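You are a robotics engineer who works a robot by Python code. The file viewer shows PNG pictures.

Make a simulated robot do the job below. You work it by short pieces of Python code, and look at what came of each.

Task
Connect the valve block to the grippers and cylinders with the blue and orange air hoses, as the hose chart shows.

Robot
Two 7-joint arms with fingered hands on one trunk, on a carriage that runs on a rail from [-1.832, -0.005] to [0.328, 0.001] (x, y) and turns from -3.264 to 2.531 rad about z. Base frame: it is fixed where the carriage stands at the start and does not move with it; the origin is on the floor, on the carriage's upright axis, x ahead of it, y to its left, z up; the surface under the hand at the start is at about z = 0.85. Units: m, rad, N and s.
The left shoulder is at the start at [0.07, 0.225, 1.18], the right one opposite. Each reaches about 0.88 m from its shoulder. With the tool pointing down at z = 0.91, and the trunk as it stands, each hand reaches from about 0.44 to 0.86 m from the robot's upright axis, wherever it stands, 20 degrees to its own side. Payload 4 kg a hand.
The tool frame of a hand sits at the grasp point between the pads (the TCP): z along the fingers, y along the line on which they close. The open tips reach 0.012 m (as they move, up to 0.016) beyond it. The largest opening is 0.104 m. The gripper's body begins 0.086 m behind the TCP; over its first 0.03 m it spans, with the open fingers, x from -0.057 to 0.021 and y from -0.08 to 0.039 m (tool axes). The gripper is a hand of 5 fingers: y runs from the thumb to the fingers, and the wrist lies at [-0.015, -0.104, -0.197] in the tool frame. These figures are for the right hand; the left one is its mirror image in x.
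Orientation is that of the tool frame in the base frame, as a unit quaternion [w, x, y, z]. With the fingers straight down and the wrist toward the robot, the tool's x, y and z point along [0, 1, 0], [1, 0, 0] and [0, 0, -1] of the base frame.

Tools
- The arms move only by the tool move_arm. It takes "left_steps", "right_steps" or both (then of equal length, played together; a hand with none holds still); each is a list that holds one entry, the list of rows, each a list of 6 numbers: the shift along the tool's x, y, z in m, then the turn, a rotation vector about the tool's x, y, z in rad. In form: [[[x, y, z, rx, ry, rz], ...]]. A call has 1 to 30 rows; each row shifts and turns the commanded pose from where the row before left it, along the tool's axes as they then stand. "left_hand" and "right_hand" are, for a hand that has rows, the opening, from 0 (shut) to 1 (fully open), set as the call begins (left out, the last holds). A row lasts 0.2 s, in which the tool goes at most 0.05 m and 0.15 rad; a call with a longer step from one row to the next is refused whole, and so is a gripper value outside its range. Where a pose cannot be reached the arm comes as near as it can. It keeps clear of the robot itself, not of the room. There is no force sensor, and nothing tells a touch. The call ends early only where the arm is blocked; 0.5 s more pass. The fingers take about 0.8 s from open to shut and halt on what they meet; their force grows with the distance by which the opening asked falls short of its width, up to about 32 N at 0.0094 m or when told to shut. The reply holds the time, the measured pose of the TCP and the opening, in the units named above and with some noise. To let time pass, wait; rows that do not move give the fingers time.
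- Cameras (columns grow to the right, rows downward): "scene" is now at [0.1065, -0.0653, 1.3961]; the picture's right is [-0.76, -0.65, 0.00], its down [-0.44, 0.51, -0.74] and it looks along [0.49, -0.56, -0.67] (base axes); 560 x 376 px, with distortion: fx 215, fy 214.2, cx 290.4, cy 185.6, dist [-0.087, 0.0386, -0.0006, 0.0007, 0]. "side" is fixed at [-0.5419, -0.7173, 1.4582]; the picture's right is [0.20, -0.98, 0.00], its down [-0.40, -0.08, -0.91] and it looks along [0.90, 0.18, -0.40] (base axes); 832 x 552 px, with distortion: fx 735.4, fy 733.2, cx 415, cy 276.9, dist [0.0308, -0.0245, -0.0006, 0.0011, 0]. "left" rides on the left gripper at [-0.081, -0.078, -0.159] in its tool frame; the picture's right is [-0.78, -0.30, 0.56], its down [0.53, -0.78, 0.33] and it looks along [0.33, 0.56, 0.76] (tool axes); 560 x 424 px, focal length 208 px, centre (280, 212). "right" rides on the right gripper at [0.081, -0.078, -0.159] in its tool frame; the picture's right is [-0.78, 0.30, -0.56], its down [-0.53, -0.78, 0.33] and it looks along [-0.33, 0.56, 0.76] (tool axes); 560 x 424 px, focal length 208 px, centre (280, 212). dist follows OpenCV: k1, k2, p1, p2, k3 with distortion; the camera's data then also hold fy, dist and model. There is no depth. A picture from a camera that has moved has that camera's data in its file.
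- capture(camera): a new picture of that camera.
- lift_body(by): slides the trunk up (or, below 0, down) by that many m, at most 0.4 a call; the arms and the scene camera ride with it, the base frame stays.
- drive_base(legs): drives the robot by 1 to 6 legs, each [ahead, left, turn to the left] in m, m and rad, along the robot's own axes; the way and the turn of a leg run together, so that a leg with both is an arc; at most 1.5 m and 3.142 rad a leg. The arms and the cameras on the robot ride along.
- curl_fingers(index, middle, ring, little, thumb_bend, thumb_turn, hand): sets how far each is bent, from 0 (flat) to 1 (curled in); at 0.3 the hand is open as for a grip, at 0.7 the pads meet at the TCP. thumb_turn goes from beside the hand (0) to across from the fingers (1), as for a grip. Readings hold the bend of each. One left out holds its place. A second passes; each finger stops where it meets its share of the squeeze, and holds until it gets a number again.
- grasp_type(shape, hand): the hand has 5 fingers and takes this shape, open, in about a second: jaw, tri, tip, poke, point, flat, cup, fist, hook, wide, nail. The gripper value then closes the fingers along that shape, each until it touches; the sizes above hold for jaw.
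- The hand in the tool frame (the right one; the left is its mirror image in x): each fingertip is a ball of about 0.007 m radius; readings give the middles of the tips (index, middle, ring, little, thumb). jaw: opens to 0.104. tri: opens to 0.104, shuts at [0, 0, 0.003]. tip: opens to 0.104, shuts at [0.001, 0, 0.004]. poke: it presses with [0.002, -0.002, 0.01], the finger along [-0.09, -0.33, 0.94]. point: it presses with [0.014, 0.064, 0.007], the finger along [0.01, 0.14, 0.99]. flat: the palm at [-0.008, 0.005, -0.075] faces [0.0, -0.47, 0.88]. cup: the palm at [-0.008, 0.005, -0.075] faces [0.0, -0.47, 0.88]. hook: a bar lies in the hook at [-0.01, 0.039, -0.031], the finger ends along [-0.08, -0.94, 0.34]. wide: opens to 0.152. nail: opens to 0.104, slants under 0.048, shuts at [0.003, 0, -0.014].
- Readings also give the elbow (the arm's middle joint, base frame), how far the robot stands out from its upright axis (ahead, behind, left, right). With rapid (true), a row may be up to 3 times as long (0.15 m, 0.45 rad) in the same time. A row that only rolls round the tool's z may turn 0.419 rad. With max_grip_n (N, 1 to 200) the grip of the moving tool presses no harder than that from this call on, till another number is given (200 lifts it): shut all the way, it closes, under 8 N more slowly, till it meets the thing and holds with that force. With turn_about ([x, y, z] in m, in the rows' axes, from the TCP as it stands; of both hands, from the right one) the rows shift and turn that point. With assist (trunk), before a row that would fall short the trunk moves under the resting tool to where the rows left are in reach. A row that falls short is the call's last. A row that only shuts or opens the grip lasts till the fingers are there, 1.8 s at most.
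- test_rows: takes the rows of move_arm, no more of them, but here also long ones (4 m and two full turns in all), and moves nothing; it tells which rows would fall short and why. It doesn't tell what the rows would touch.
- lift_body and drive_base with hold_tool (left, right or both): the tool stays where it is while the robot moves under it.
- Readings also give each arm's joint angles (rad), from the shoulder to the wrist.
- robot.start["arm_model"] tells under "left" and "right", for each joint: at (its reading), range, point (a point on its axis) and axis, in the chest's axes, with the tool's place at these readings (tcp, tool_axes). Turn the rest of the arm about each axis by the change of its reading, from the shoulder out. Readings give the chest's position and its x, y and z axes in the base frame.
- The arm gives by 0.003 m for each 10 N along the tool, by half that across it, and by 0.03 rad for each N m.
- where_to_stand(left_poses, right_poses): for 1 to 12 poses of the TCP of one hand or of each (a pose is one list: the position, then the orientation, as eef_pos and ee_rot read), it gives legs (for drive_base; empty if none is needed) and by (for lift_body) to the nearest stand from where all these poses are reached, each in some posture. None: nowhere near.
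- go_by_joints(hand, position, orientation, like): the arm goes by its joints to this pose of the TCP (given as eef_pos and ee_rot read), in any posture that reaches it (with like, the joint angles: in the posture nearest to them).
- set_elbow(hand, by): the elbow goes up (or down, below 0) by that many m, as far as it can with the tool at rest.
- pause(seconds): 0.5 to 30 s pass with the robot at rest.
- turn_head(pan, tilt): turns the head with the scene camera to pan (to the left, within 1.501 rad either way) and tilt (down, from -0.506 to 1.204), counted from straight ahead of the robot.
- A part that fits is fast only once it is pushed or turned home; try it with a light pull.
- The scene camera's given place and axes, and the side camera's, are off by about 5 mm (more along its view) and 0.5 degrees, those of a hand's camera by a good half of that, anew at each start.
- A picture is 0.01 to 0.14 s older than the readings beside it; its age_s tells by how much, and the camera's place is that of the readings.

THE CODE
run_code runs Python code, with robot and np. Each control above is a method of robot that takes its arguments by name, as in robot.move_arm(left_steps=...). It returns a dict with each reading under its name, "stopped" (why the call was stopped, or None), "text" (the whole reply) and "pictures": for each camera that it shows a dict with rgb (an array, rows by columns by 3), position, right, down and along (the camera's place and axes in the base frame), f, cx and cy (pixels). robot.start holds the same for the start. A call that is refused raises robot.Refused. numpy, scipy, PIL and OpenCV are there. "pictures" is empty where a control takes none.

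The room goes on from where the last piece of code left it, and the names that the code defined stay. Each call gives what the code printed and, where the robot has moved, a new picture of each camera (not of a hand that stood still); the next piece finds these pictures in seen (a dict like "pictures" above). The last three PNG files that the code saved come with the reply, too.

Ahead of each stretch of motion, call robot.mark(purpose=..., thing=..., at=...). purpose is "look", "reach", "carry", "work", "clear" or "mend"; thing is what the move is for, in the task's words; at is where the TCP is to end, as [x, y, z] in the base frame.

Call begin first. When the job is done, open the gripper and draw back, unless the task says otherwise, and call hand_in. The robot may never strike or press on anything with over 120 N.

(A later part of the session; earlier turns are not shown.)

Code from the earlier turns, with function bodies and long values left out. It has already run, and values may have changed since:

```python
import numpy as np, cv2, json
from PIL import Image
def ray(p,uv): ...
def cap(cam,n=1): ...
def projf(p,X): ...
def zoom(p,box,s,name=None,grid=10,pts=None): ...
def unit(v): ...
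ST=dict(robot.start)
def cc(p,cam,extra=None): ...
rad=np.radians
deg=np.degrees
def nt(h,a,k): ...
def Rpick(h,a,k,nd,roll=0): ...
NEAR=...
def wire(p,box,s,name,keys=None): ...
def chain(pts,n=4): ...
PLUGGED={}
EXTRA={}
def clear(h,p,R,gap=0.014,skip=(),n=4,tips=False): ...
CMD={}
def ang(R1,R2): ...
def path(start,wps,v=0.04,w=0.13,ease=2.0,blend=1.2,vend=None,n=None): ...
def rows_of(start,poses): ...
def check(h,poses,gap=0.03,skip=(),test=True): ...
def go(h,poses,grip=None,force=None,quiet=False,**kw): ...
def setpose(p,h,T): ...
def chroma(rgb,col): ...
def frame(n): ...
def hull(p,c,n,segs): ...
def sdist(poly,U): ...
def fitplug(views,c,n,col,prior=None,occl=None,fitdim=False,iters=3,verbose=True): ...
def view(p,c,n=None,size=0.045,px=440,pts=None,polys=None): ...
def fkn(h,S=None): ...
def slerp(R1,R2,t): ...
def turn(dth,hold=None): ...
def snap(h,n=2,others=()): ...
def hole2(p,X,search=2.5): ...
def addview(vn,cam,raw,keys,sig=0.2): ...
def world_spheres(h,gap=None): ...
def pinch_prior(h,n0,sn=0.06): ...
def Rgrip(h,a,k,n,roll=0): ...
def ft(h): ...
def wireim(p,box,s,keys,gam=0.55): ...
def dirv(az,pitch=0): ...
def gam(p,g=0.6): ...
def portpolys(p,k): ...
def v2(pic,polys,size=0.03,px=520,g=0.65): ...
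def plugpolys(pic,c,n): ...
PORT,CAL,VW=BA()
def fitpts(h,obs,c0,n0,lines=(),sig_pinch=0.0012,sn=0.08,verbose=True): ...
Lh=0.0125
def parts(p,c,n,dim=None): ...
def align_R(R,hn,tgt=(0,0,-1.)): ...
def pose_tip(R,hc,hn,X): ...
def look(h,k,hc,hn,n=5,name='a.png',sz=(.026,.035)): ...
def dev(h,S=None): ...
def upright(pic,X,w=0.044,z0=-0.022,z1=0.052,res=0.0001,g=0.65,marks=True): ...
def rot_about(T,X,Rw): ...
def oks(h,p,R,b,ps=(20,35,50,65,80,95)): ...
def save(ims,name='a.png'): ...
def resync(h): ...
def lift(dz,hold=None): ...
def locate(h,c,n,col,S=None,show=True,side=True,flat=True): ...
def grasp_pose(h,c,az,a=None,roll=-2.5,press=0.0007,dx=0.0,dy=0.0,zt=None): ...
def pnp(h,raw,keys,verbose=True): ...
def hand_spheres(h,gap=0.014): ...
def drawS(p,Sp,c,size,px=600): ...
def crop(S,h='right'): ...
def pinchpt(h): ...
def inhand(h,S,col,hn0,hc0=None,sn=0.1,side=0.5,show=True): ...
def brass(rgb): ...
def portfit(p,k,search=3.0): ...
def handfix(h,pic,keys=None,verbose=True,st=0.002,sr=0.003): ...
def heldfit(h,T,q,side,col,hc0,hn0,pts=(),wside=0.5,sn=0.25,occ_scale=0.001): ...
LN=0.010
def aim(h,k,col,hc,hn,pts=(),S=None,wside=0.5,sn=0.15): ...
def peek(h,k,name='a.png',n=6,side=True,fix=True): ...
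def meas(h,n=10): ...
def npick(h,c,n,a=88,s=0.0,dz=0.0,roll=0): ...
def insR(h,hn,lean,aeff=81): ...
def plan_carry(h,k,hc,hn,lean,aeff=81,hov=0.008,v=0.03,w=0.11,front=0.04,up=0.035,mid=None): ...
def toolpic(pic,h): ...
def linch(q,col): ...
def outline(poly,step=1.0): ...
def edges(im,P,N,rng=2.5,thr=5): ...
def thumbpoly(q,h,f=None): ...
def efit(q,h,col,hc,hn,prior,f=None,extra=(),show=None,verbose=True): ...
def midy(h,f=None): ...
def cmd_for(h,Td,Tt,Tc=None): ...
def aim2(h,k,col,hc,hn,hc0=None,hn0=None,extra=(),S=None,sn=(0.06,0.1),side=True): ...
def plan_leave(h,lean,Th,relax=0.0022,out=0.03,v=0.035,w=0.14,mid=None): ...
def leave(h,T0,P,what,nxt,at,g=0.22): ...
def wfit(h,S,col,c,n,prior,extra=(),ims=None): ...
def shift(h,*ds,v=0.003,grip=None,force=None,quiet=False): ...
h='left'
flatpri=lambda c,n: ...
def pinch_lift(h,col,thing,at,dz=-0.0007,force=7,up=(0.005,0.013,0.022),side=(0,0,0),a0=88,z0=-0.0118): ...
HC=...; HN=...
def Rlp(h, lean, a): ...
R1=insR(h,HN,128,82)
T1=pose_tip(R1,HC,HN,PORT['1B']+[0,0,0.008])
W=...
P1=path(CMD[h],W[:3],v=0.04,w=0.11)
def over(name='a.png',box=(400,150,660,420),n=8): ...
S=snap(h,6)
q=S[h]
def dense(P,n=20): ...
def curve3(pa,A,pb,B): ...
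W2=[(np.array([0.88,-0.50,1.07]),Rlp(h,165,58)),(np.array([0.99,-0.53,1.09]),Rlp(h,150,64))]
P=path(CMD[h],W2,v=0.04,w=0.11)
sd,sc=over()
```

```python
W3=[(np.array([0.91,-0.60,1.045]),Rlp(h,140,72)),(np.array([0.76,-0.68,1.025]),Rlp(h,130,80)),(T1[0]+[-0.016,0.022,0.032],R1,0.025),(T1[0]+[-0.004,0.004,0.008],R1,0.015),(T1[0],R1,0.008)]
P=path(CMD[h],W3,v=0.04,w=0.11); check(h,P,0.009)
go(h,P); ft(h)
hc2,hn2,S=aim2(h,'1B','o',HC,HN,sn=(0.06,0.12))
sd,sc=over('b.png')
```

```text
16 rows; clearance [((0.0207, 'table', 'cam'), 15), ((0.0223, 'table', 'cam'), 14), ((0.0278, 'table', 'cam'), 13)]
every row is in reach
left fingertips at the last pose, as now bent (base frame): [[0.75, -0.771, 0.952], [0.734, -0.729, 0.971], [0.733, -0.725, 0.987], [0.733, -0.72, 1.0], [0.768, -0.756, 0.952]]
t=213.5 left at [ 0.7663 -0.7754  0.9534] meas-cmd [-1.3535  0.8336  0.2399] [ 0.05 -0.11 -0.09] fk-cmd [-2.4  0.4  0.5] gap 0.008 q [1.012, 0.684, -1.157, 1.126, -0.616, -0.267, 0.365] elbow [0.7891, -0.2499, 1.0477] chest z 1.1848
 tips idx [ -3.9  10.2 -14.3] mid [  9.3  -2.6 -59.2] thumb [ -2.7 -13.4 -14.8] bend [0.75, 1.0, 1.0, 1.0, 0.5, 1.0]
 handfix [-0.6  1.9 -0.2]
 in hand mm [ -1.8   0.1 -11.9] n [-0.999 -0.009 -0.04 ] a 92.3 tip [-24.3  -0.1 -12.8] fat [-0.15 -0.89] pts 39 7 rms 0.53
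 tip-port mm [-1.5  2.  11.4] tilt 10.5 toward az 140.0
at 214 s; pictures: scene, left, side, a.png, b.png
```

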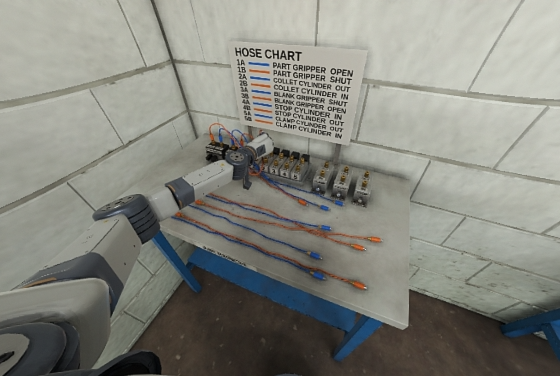

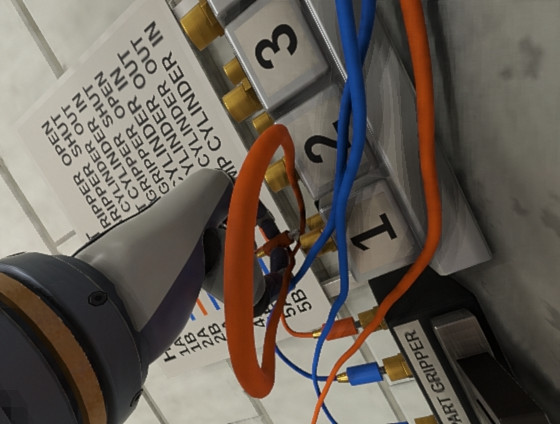

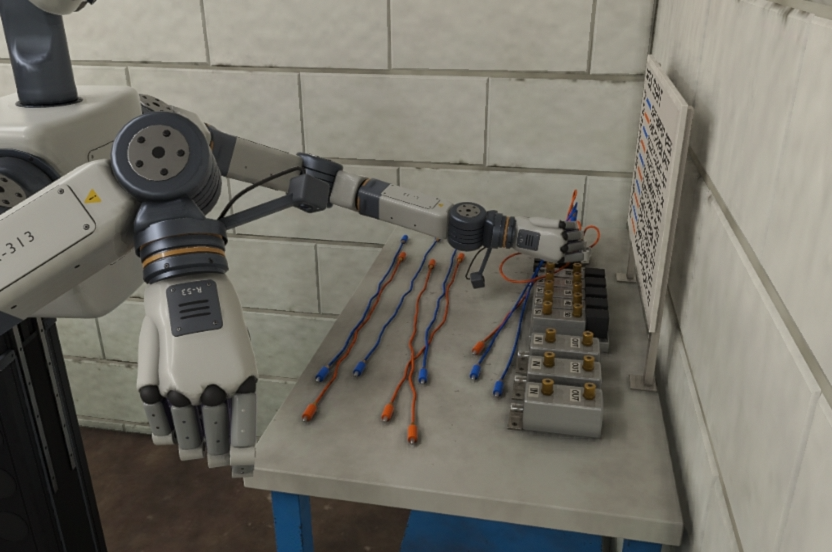

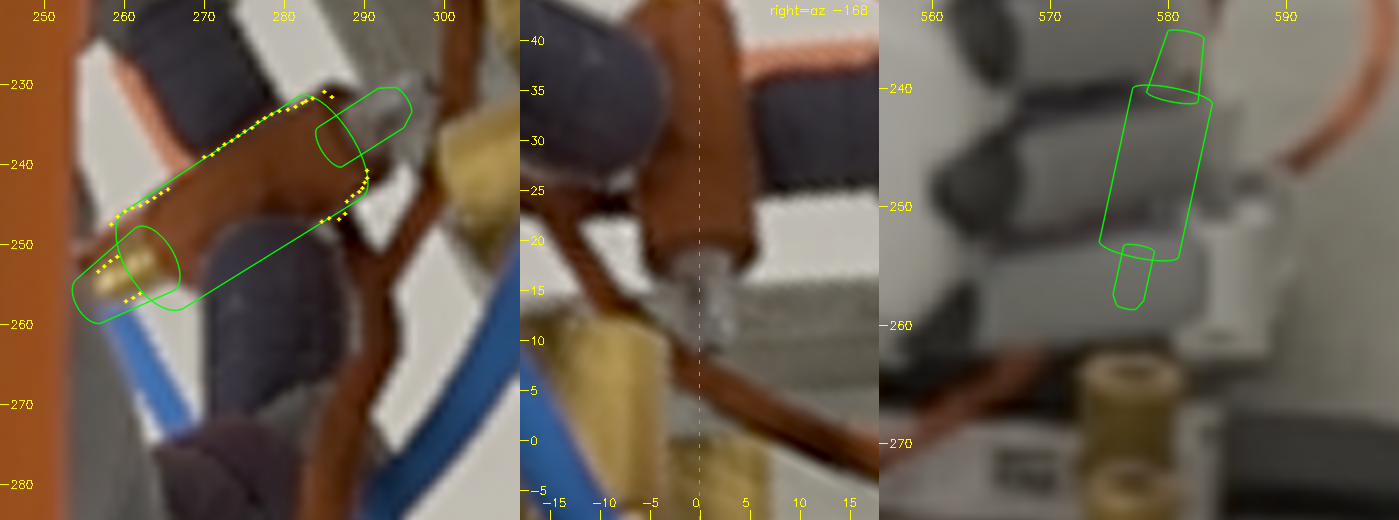

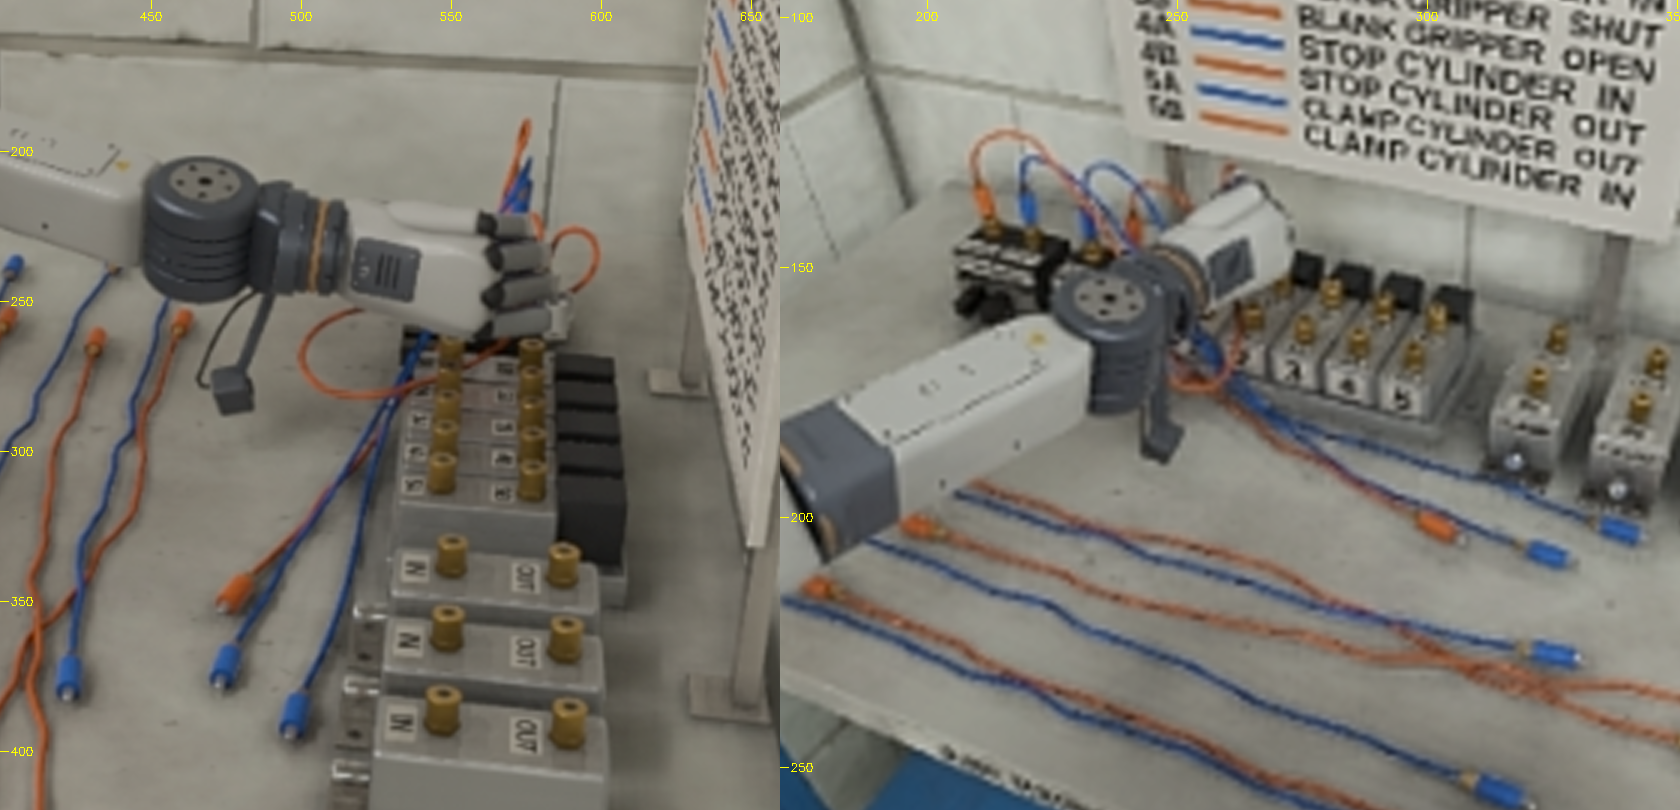

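```python
S=snap(h,20); S['side']=cc(cap('side',16),'side',VW['side'])
T,q2=handfix(h,S[h])
curve3(S['side'],[(568,263),(560,268),(550,274),(535,279)],q2,[(288,268),(292,255),(298,243),(302,228),(301,200),(296,170),(291,145),(280,130)])
q=S[h]; save([zoom(gam(q,.55),(250,210,330,280),11,grid=5),upright(q2,PORT['1B'],w=0.05,z0=-0.012,z1=0.06,g=0.55)])
```

```text
handfix [-0.6  1.9 -0.2] [-0.02  0.02 -0.05] [('2A', [0.2, 0.1]), ('3A', [0.0, -0.1]), ('3B', [-0.1, 0.1]), ('4B', [-0.2, -0.1])]
(568, 263) [(np.float64(0.2), 45, [0.754, -0.748, 0.922])]
(560, 268) [(np.float64(0.1), 59, [0.744, -0.734, 0.915])]
(550, 274) [(np.float64(0.2), 82, [0.73, -0.717, 0.907])]
(535, 279) [(np.float64(0.1), 112, [0.717, -0.69, 0.9])]
at 214 s; pictures: a.png
```

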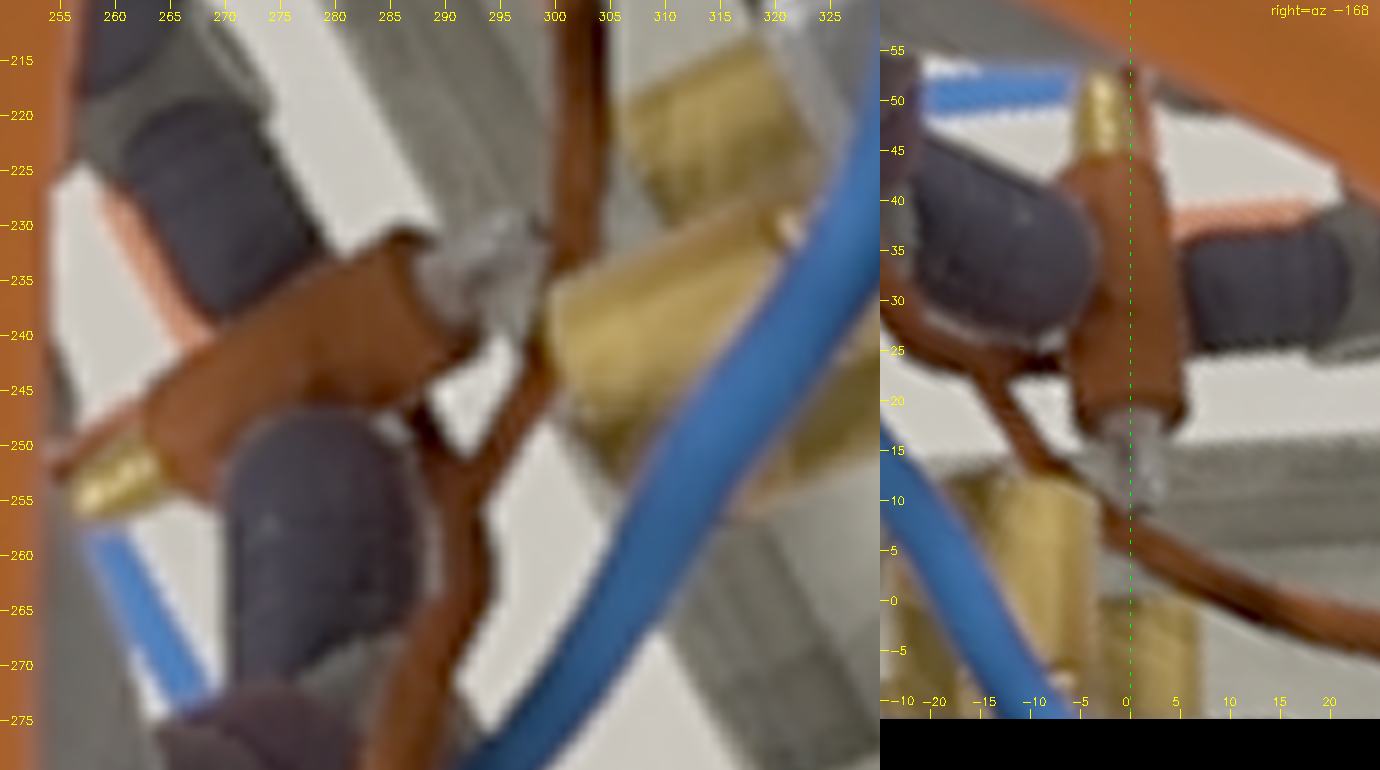

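```python
def tip_on_plane(h,pic,uv,y):
    o,d=ray(toolpic(pic,h),uv); return o+d*(y-o[1])/d[1]
print('tip',tip_on_plane(h,S[h],(298.4,231.0),-0.0008)*1e3,'fer',tip_on_plane(h,S[h],(256.6,254.8),0.0012)*1e3,'base',tip_on_plane(h,S[h],(289.3,236.0),-0.0004)*1e3)
hc2,hn2,S=aim2(h,'1B','o',HC,HN,S=S,sn=(0.04,0.12),extra=[(Lh+LN-0.0003,(298.4,231.0),0.3),(Lh,(289.3,236.0),0.3)],side=False)
```

```text
tip [-27.0084  -0.8    -12.5429] fer [ 18.4069   1.2    -12.1417] base [-17.9997  -0.4    -12.7372]
 handfix [-0.6  1.9 -0.2]
 in hand mm [ -3.5   0.1 -12.1] n [-0.983  0.086  0.16 ] a 80.8 tip [-25.6   2.   -8.5] fat [-0.34 -1.03] pts 40 7 rms 0.46
 tip-port mm [-0.6 -2.5  9.6] tilt 7.7 toward az -133.0
at 214 s; pictures: a.png
```

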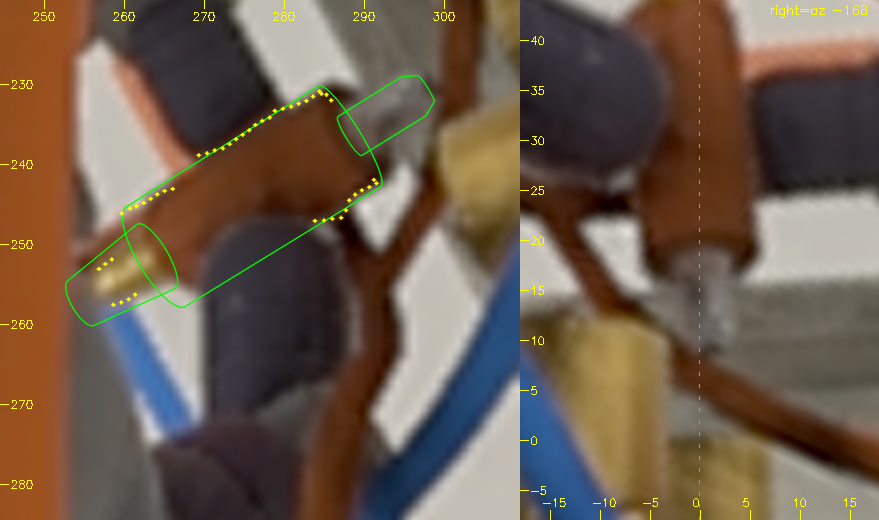

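```python
def from_pts(h,pic,hc0,hn0,tip=None,base=None,tail=None):
    """plug in the hand from picture points, with the sideways (tool y) place kept from the pick"""
    Q=[];s=[]
    for uv,sv in((tip,Lh+LN-0.0003),(base,Lh),(tail,-Lh-0.010)):
        if uv is not None: Q.append(tip_on_plane(h,pic,uv,(hc0+hn0*sv)[1])); s.append(sv)
    Q=np.array(Q); s=np.array(s); n=unit(np.polyfit(s,Q,1)[0]); c=Q[0]-n*s[0]
    print(' in hand',(c*1e3).round(1),n.round(3),'a',deg(np.arctan2(abs(n[0]),n[2])).round(1),'len err mm',((np.linalg.norm(Q[0]-Q[-1])-(s[0]-s[-1]))*1e3).round(1)); return c,n
def enter(h,k,hc,hn,T,depth=0.0025,keep=0.45,R=None):
    """from the hover: nipple over the hole, then into it while the plug is brought upright"""
    n=T[1]@hn; tip=T[0]+T[1]@(hc+hn*(Lh+LN)); d=PORT[k]-tip; print(' tip-port',(-d*1e3).round(1),'tilt',deg(np.arccos(-n[2])).round(1),'az',deg(np.arctan2(n[1],n[0])).round())
    st=np.r_[n[:2],0]*(0.0225+abs(hc[0])-0.003)*(1-keep)
    p,Rc_=CMD[h]; A=p+d+[0,0,0.0025]; B=p+d+[0,0,-0.0008]; C=p+d+st-[0,0,depth+0.0008]
    go(h,path(CMD[h],[(A,Rc_,0.004),(B,Rc_,0.003),(C,Rc_,0.002)],ease=1))
hc2,hn2=from_pts(h,S[h],HC,HN,(298.4,231.0),(289.3,236.0),(256.6,254.8))
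robot.mark(purpose='work',thing='orange hose plug into valve port 1B',at=[0.767,-0.776,0.937])
enter(h,'1B',hc2,hn2,S['T']); ft(h)
def peek(h,k,name='a.png',n=12,side=False,g=0.55):
    S=snap(h,n); T2,q2=handfix(h,S[h],verbose=False); print(' handfix',((T2[0]-CMD[h][0])*1e3).round(1))
    ims=[upright(q2,PORT[k],w=0.044,z0=-0.010,z1=0.046,g=g)]
    if side: ims.append(upright(cc(cap('side',10),'side',VW['side']),PORT[k],w=0.044,z0=-0.010,z1=0.046))
    S['T']=T2; S['q']=q2; S['ims']=ims; save(ims,name); return S
S=peek(h,'1B')
```

```text
in hand [ -4.9   0.2 -12.3] [-0.999 -0.045 -0.013] a 90.8 len err mm 0.8
 tip-port [-1.1  2.5  8.4] tilt 8.8 az 129.0
t=215.0 left at [ 0.7659 -0.7769  0.9425] meas-cmd [-1.5848  0.2851  1.0311] [-0.05 -0.16  0.02] fk-cmd [-1.2  0.8  1.6] gap 0.008 q [0.976, 0.66, -1.107, 1.096, -0.677, -0.25, 0.384] elbow [0.783, -0.2486, 1.0374] chest z 1.1849
 tips idx [ -2.8  10.  -14. ] mid [  9.3  -2.6 -59.2] thumb [ -2.7 -13.4 -14.8] bend [0.75, 1.0, 1.0, 1.0, 0.5, 1.0]
 handfix [-0.9  1.6  1.3]
at 215 s; pictures: scene, left, side, a.png
```

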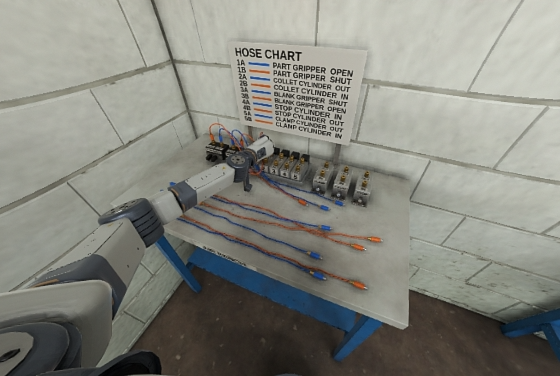

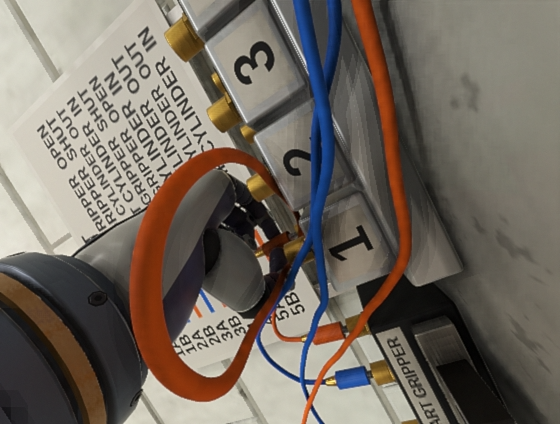

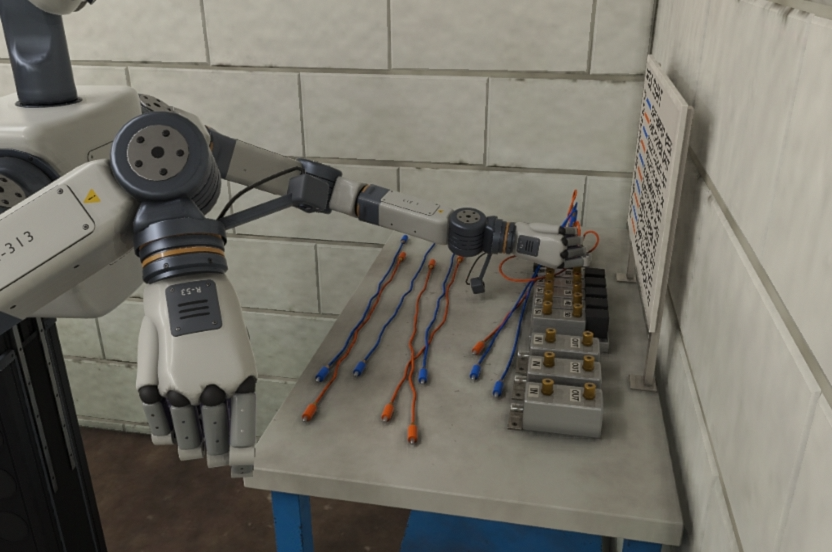

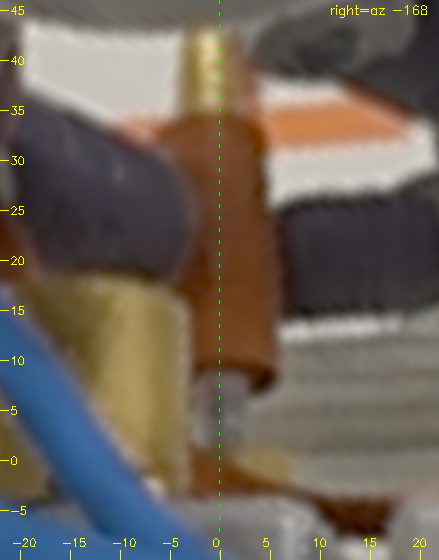

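```python
def press(h,k,down=6.0,lat=(0,0),up=7.8,force=14):
    shift(h,(lat[0],lat[1],-down),v=0.0025,grip=0,force=force)
    A=peek(h,k); dz=(A['T'][0][2]-CMD[h][0][2])*1e3
    shift(h,(0,0,up),v=0.004); ft(h)
    B=peek(h,k); save([A['ims'][0],B['ims'][0]]); return B
S=press(h,'1B')
```

```text
t=216.2 left at [ 0.7646 -0.7766  0.9391] meas-cmd [-2.8848  0.5851  3.6311] [-0.1  -0.04 -0.08] fk-cmd [-2.5  1.1  5.5] gap 0.0057 q [0.96, 0.648, -1.08, 1.082, -0.709, -0.237, 0.393] elbow [0.7794, -0.2461, 1.0306] chest z 1.1857
 handfix [-0.8 -0.2  4. ]
t=217.1 left at [ 0.7661 -0.7766  0.9412] meas-cmd [-1.3848  0.5851 -2.0689] [ 0.2  -0.18 -0.1 ] fk-cmd [-1.6  1.  -1.4] gap 0.0057 q [0.976, 0.663, -1.108, 1.101, -0.67, -0.251, 0.379] elbow [0.7871, -0.2463, 1.0371] chest z 1.1838
 tips idx [ -4.3   9.1 -13.8] mid [  9.3  -2.6 -59.2] thumb [ -1.  -11.9 -15.5] bend [0.75, 1.0, 1.0, 1.0, 0.5, 1.0]
 handfix [-1.   1.8 -1.9]
at 217 s; pictures: scene, side, a.png
```

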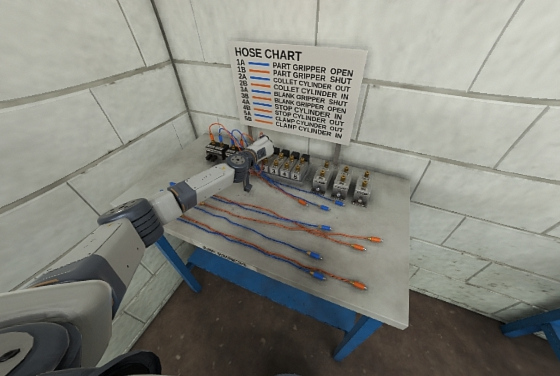

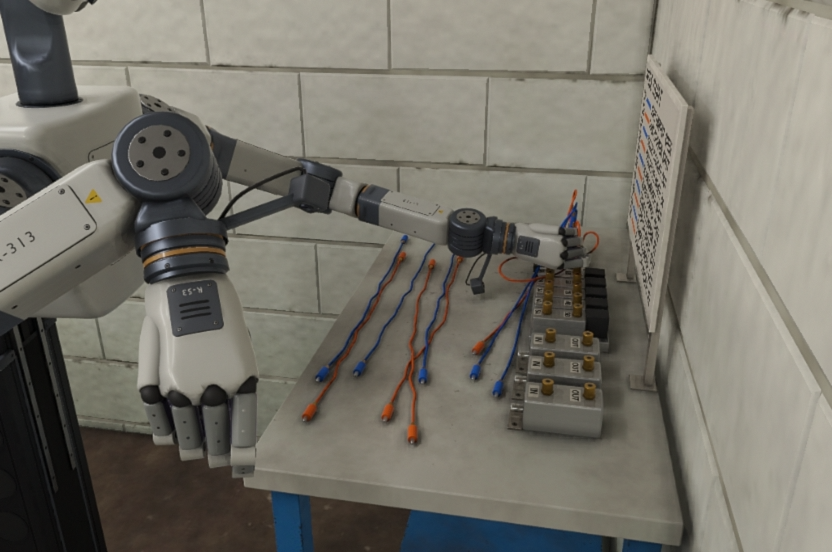

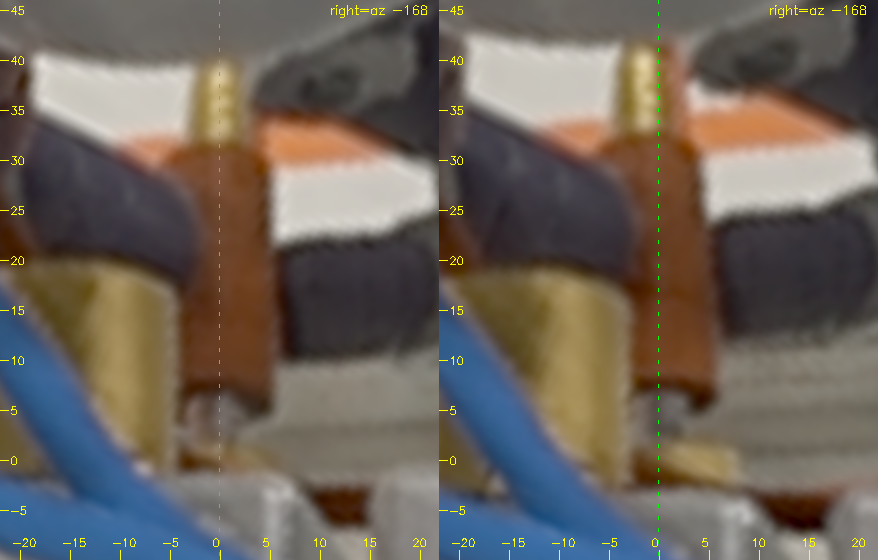

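```python
PLUGGED['1B']='o'
c=np.array([0.405,-0.654,0.8543]); n=dirv(176)
Rk=Rpick(h,rad(88),-1,rad(174)); IDX=np.array([-0.002,0.041,0.006])
Th=(np.array([0.397,-0.664,0.895])-Rk@IDX,Rk)
p,R=CMD[h]; p0=p-[0,0,0.0018]; u=dirv(128)
B=(p0+0.075*u+[0,0,0.04],slerp(R,Rk,0.1))
Pa=path((p0,R),[(p0+0.028*u+[0,0,0.004],R,0.02),B],v=0.035); Pb=path(B,[(np.array([0.52,-0.62,0.96]),slerp(R,Rk,0.65)),(Th[0]+[0.01,0.005,0.025],Rk),(Th[0],Rk,0.02)],v=0.04,w=0.14)
check(h,Pa+Pb,0.022,skip=('1B',))
robot.mark(purpose='clear',thing='orange hose plug in valve port 1B',at=[float(x) for x in B[0].round(3)])
go(h,[(p0,R)],quiet=True); go(h,[(p0,R)]*2,grip=0.22,quiet=True); go(h,Pa,quiet=True)
robot.mark(purpose='reach',thing='near plug of the blue hose from PART GRIPPER OPEN',at=[0.41,-0.62,0.842])
go(h,Pb,grip=0.68); ft(h)
S=snap(h,6); sd,sc=over('b.png'); ims=[]
c1,n1=wfit(h,S,'b',c,n,flatpri,ims=ims); c2,n2=fitplug([(sd,1)],c,n,'b',prior=flatpri)
f=np.array(ST[h+'_fingertips']); p,R=CMD[h]
save([view(gam(S[h],.75),c1,n1,0.06,600),view(gam(sd,.75),c1+[0,0,0.02],None,0.07,600,pts=np.array([p+R@f[0],p+R@f[4],c1]))])
```

```text
20 rows; clearance [((0.0095, 'table', 'cam'), 0), ((0.0117, 'table', 'cam'), 1), ((0.0236, 'table', 'cam'), 2)]
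every row is in reach
left fingertips at the last pose, as now bent (base frame): [[0.398, -0.631, 0.914], [0.414, -0.621, 0.96], [0.43, -0.622, 0.965], [0.442, -0.621, 0.97], [0.403, -0.611, 0.916]]
t=224.3 left at [ 0.4019 -0.6241  0.9022] meas-cmd [-1.5817 -0.6446  1.2735] [ 0.12 -0.06  0.15] fk-cmd [-1.6 -0.1  0.7] gap 0.0714 q [1.035, 0.265, -1.068, 1.517, 0.579, -1.367, 0.801] elbow [0.6698, -0.3144, 1.0242] chest z 1.1838
 tips idx [-0.1 42.1  3.4] mid [  9.3  -4.7 -46.9] thumb [ -0.5 -42.7   3.3] bend [0.43, 0.93, 0.95, 0.96, 0.42, 1.0]
plug [ 0.4044 -0.6531  0.8543] az 175.5 pitch 0.0
plug [ 0.4075 -0.6528  0.8542] [-0.9989  0.0462  0.0036] az 177.4 sd mm [1.16 0.19 0.5 ] deg [1.2 0.6] rms 0.11
at 224 s; pictures: scene, left, side, b.png, a.png
```

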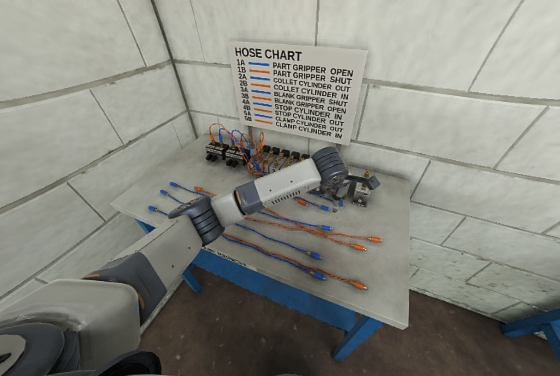

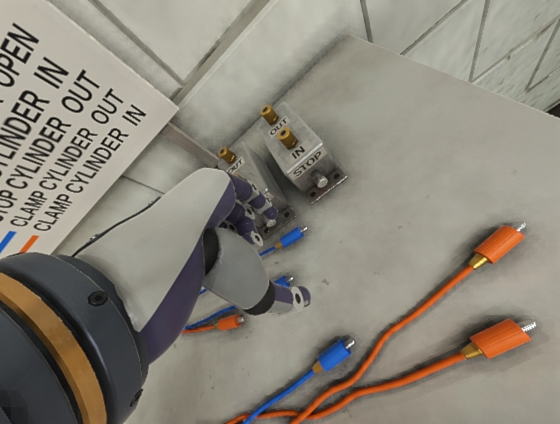

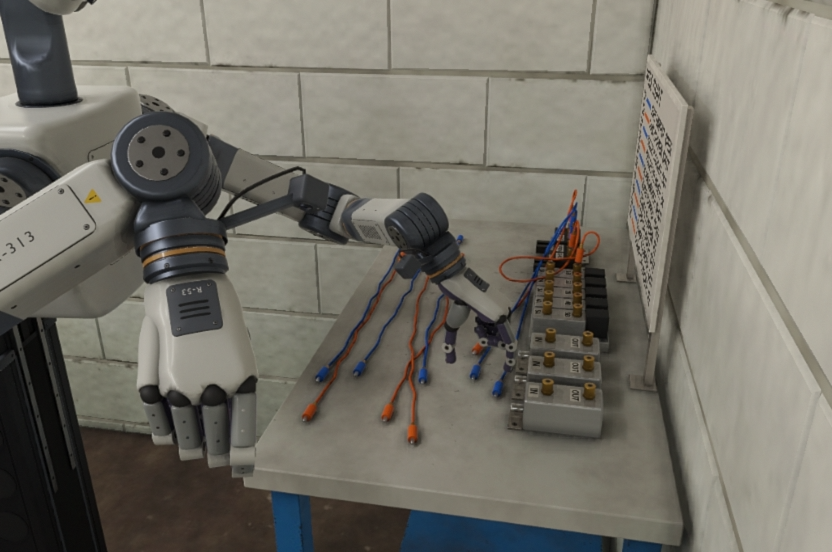

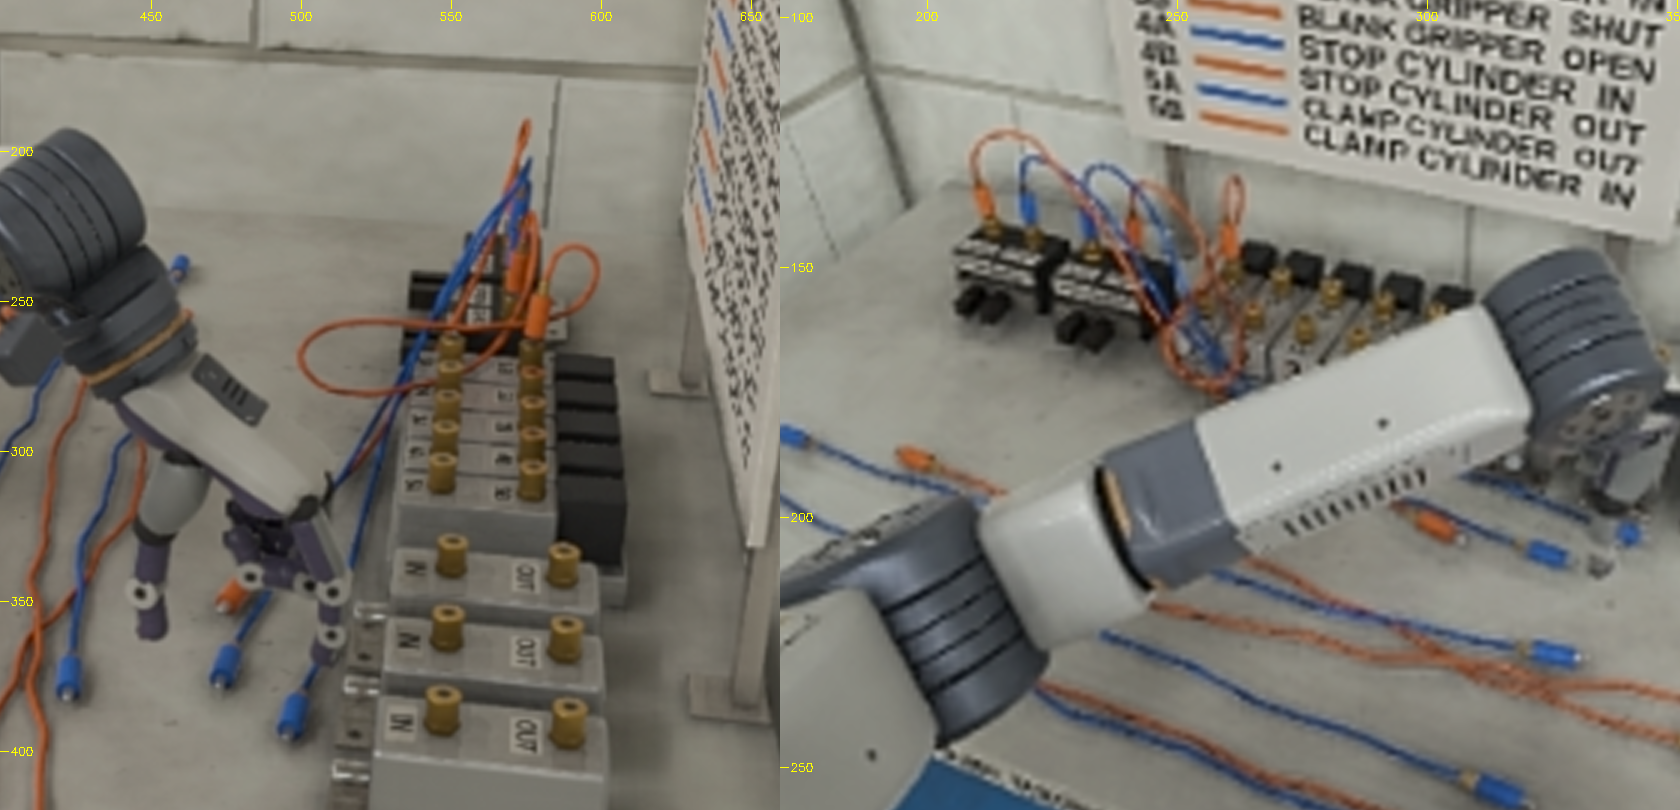

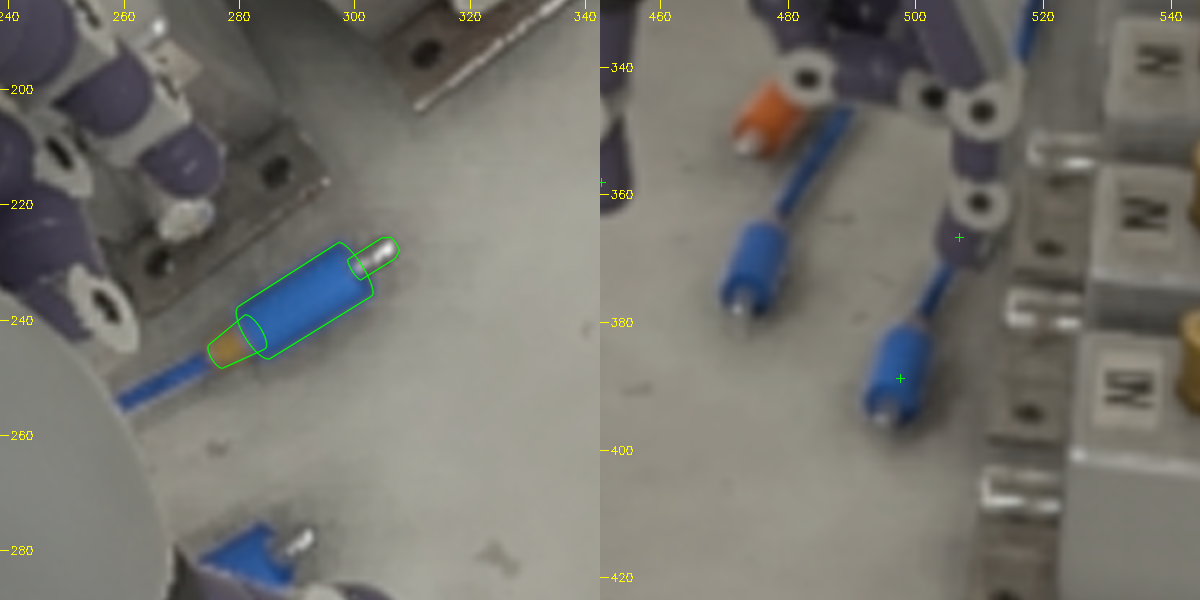

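```python
IDX=np.array([-0.0005,0.042,0.0034]); off=np.array([-0.0012,-0.0003,0.0008])
def Ti(X,roll): 
    R=Rpick(h,rad(88),-1,rad(174),rad(roll)); return (np.array(X)-off-R@IDX,R)
print((Ti([0,0,0],12)[1]@np.array([0,-0.085,0])).round(3))
W=[Ti([0.3965,-0.6668,0.872],0)+(0.012,),Ti([0.3965,-0.6668,0.8603],0)+(0.006,),Ti([0.399,-0.657,0.858],3)+(0.006,),Ti([0.403,-0.629,0.858],12)+(0.008,),Ti([0.403,-0.631,0.876],10)+(0.012,)]
P=path(CMD[h],W,ease=0.8); print(len(P)); go(h,P)
c=np.array([0.407,-0.617,0.8543]); n=dirv(165)
Th=npick(h,c,n,88,dz=0.03); go(h,path(CMD[h],[Th],v=0.012,ease=1),grip=0.21)
S=snap(h,6); ims=[]
save([zoom(gam(S[h],.75),(220,190,340,310),5,grid=20),view(gam(S['side'],.75),c+[0,0,0.01],None,0.07,600)])
```

```text
[0.009 0.083 0.018]
12
t=227.0 left at [ 0.4078 -0.5902  0.8868] meas-cmd [-1.2771  0.0131  0.9777] [ 0.12 -0.    0.19] fk-cmd [-0.4 -0.9  0.5] gap 0.0709 q [1.025, 0.26, -1.047, 1.506, 0.691, -1.496, 0.77] elbow [0.666, -0.3167, 1.0185] chest z 1.1838
t=228.3 left at [ 0.4087 -0.6184  0.871 ] meas-cmd [-0.3948 -0.321   0.9891] [ 0.19 -0.06  0.18] fk-cmd [-1.9  0.7 -0.7] gap 0.0255 q [0.986, 0.314, -1.082, 1.508, 0.646, -1.23, 0.635] elbow [0.6833, -0.3039, 1.0106] chest z 1.1842
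at 228 s; pictures: scene, left, side, a.png
```

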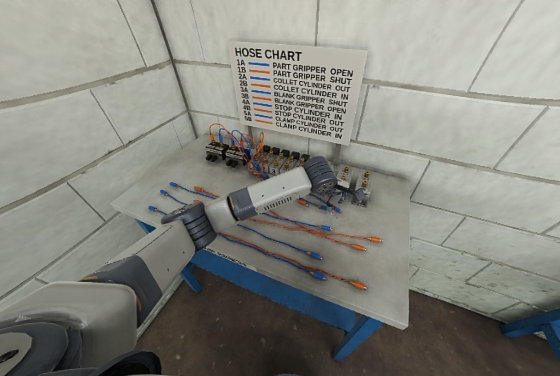

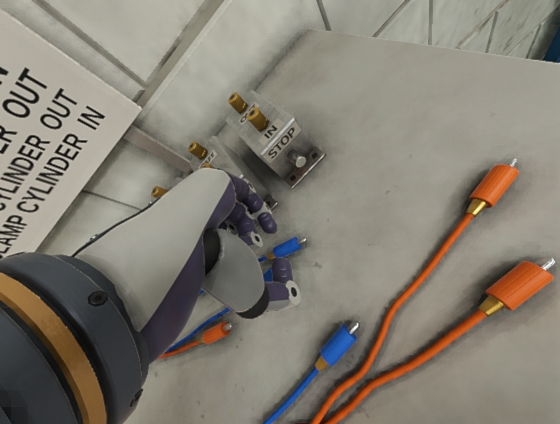

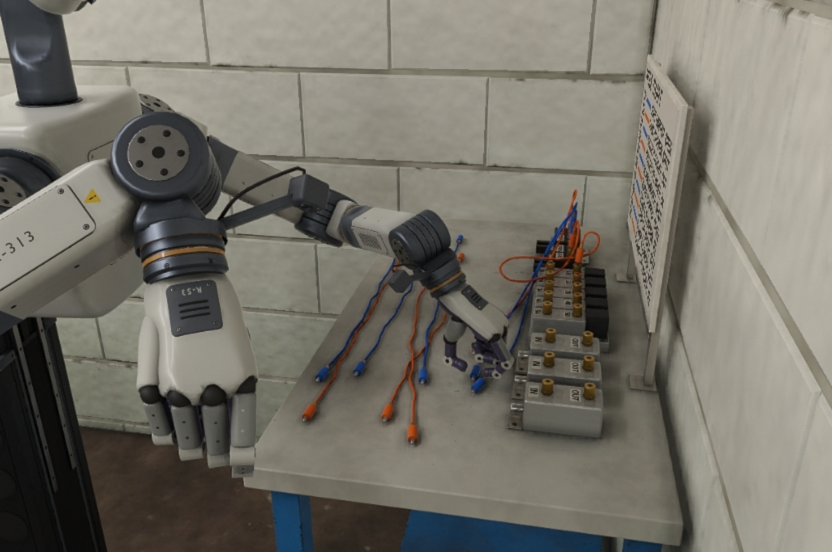

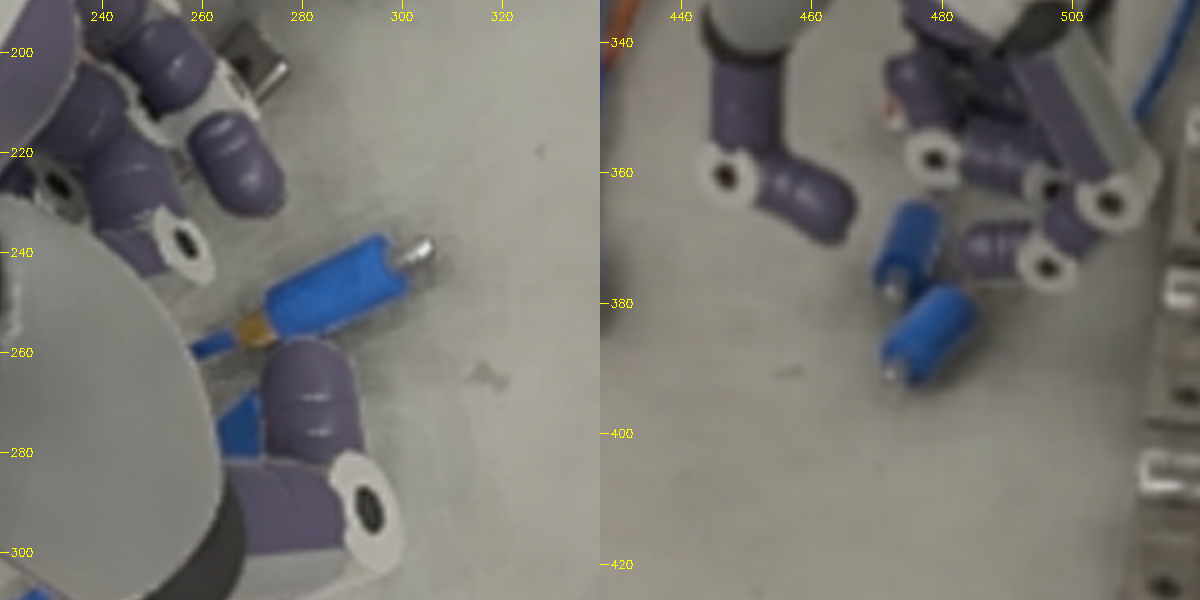

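```python
ims=[]
c1,n1=wfit(h,S,'b',np.array([0.408,-0.621,0.8543]),dirv(160),flatpri,ims=ims); c2,n2=fitplug([(S['side'],1)],c1,n1,'b',prior=flatpri); ft(h)
def plugpts(c,az): return (np.array([np.r_[c,0.8543]+dirv(az)*s for s in np.linspace(-0.008,0.016,7)]),0.0062)
EXTRA.clear(); EXTRA['b4']=plugpts(NEAR['b4'],178)
T=npick(h,c1,n1,88,s=-0.001,dz=0.0020); print(clear(h,*T,ST[h+'_finger_gap'])); save(ims)
```

```text
plug [ 0.4083 -0.6235  0.8543] az 161.5 pitch 0.0
plug [ 0.412  -0.6228  0.8543] [-0.9747  0.2235 -0.0005] az 167.1 sd mm [1.13 0.26 0.5 ] deg [1.4 0.6] rms 0.2 
 tips idx [ -2.3  18.2 -13.5] mid [  9.3  -4.7 -46.9] thumb [ -2.1 -22.1 -15.2] bend [0.72, 0.93, 0.95, 0.96, 0.5, 1.0]
[(0.001, 'table', 'thumb'), (0.0018, 'b4', 'thumb'), (0.01, 'C2rod', 'mid'), (0.0123, 'C2foot', 'index')]
at 228 s; pictures: a.png
```

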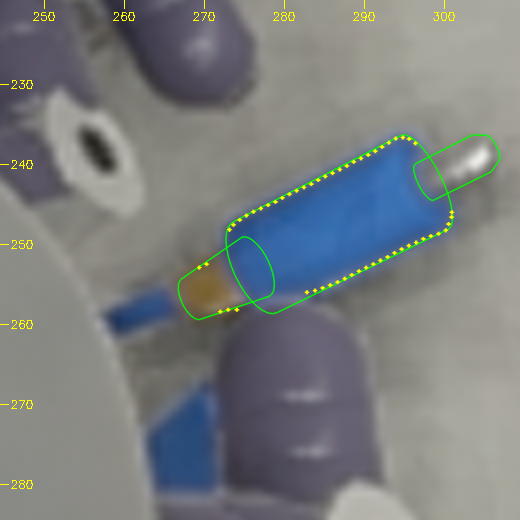

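```python
def descend(h,c,n,s=-0.001,dz=0.0018,a=88):
    G=npick(h,c,n,a,s=s,dz=dz); U=npick(h,c,n,a,s=s,dz=dz+0.013)
    go(h,path(CMD[h],[U,(G[0],G[1],0.007)],v=0.014,ease=1))
descend(h,c1,n1,s=0.0)
hc0,hn0,HC,HN=pinch_lift(h,'b','blue hose from PART GRIPPER OPEN to valve port 1A',PORT['1A']+[0.008,-0.012,0.03],dz=0)
```

```text
t=230.3 left at [ 0.4096 -0.625   0.8425] meas-cmd [-0.725  -0.2764  0.7109] [ 0.13 -0.05  0.16] fk-cmd [-0.8  0.9  0.2] gap 0.0226 q [0.96, 0.309, -1.094, 1.438, 0.67, -1.138, 0.541] elbow [0.6818, -0.3029, 1.0046] chest z 1.1846
t=231.9 left at [ 0.4096 -0.6248  0.8423] meas-cmd [-0.725  -0.0764  0.5109] [ 0.02 -0.03  0.16] fk-cmd [-0.9  0.6  0.6] gap 0.0089 q [0.96, 0.309, -1.094, 1.438, 0.668, -1.136, 0.541] elbow [0.6852, -0.3011, 1.0023] chest z 1.1846
 tips idx [ -4.2  10.4 -14.1] mid [  8.6  -3.8 -54. ] thumb [ -2.8 -12.8 -15.5] bend [0.75, 0.97, 0.99, 1.0, 0.5, 1.0]
 in hand mm [ -2.3   0.  -12.1] n [-0.999 -0.012  0.034] a 88.1 tip [-24.8  -0.3 -11.4] fat [-0.19  0.15] pts 47 5 rms 0.24
t=232.9 left at [ 0.4101 -0.6237  0.8638] meas-cmd [-0.225   1.0236  0.0109] [ 0.13 -0.05  0.16] fk-cmd [-0.5  0.2 -0.5] gap 0.0081 q [0.986, 0.312, -1.077, 1.464, 0.689, -1.182, 0.541] elbow [0.6854, -0.306, 1.0112] chest z 1.1845
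 tips idx [ -4.2  10.4 -14.1] mid [  9.2  -2.  -59.5] thumb [ -2.6 -13.1 -14.2] bend [0.74, 1.0, 1.0, 1.0, 0.5, 1.0]
 in hand mm [ -2.3   0.  -12. ] n [-0.999 -0.027  0.032] a 88.1 tip [-24.8  -0.6 -11.2] fat [-0.2  -0.13] pts 48 5 rms 0.09
at 233 s; pictures: scene, left, side, a.png
```

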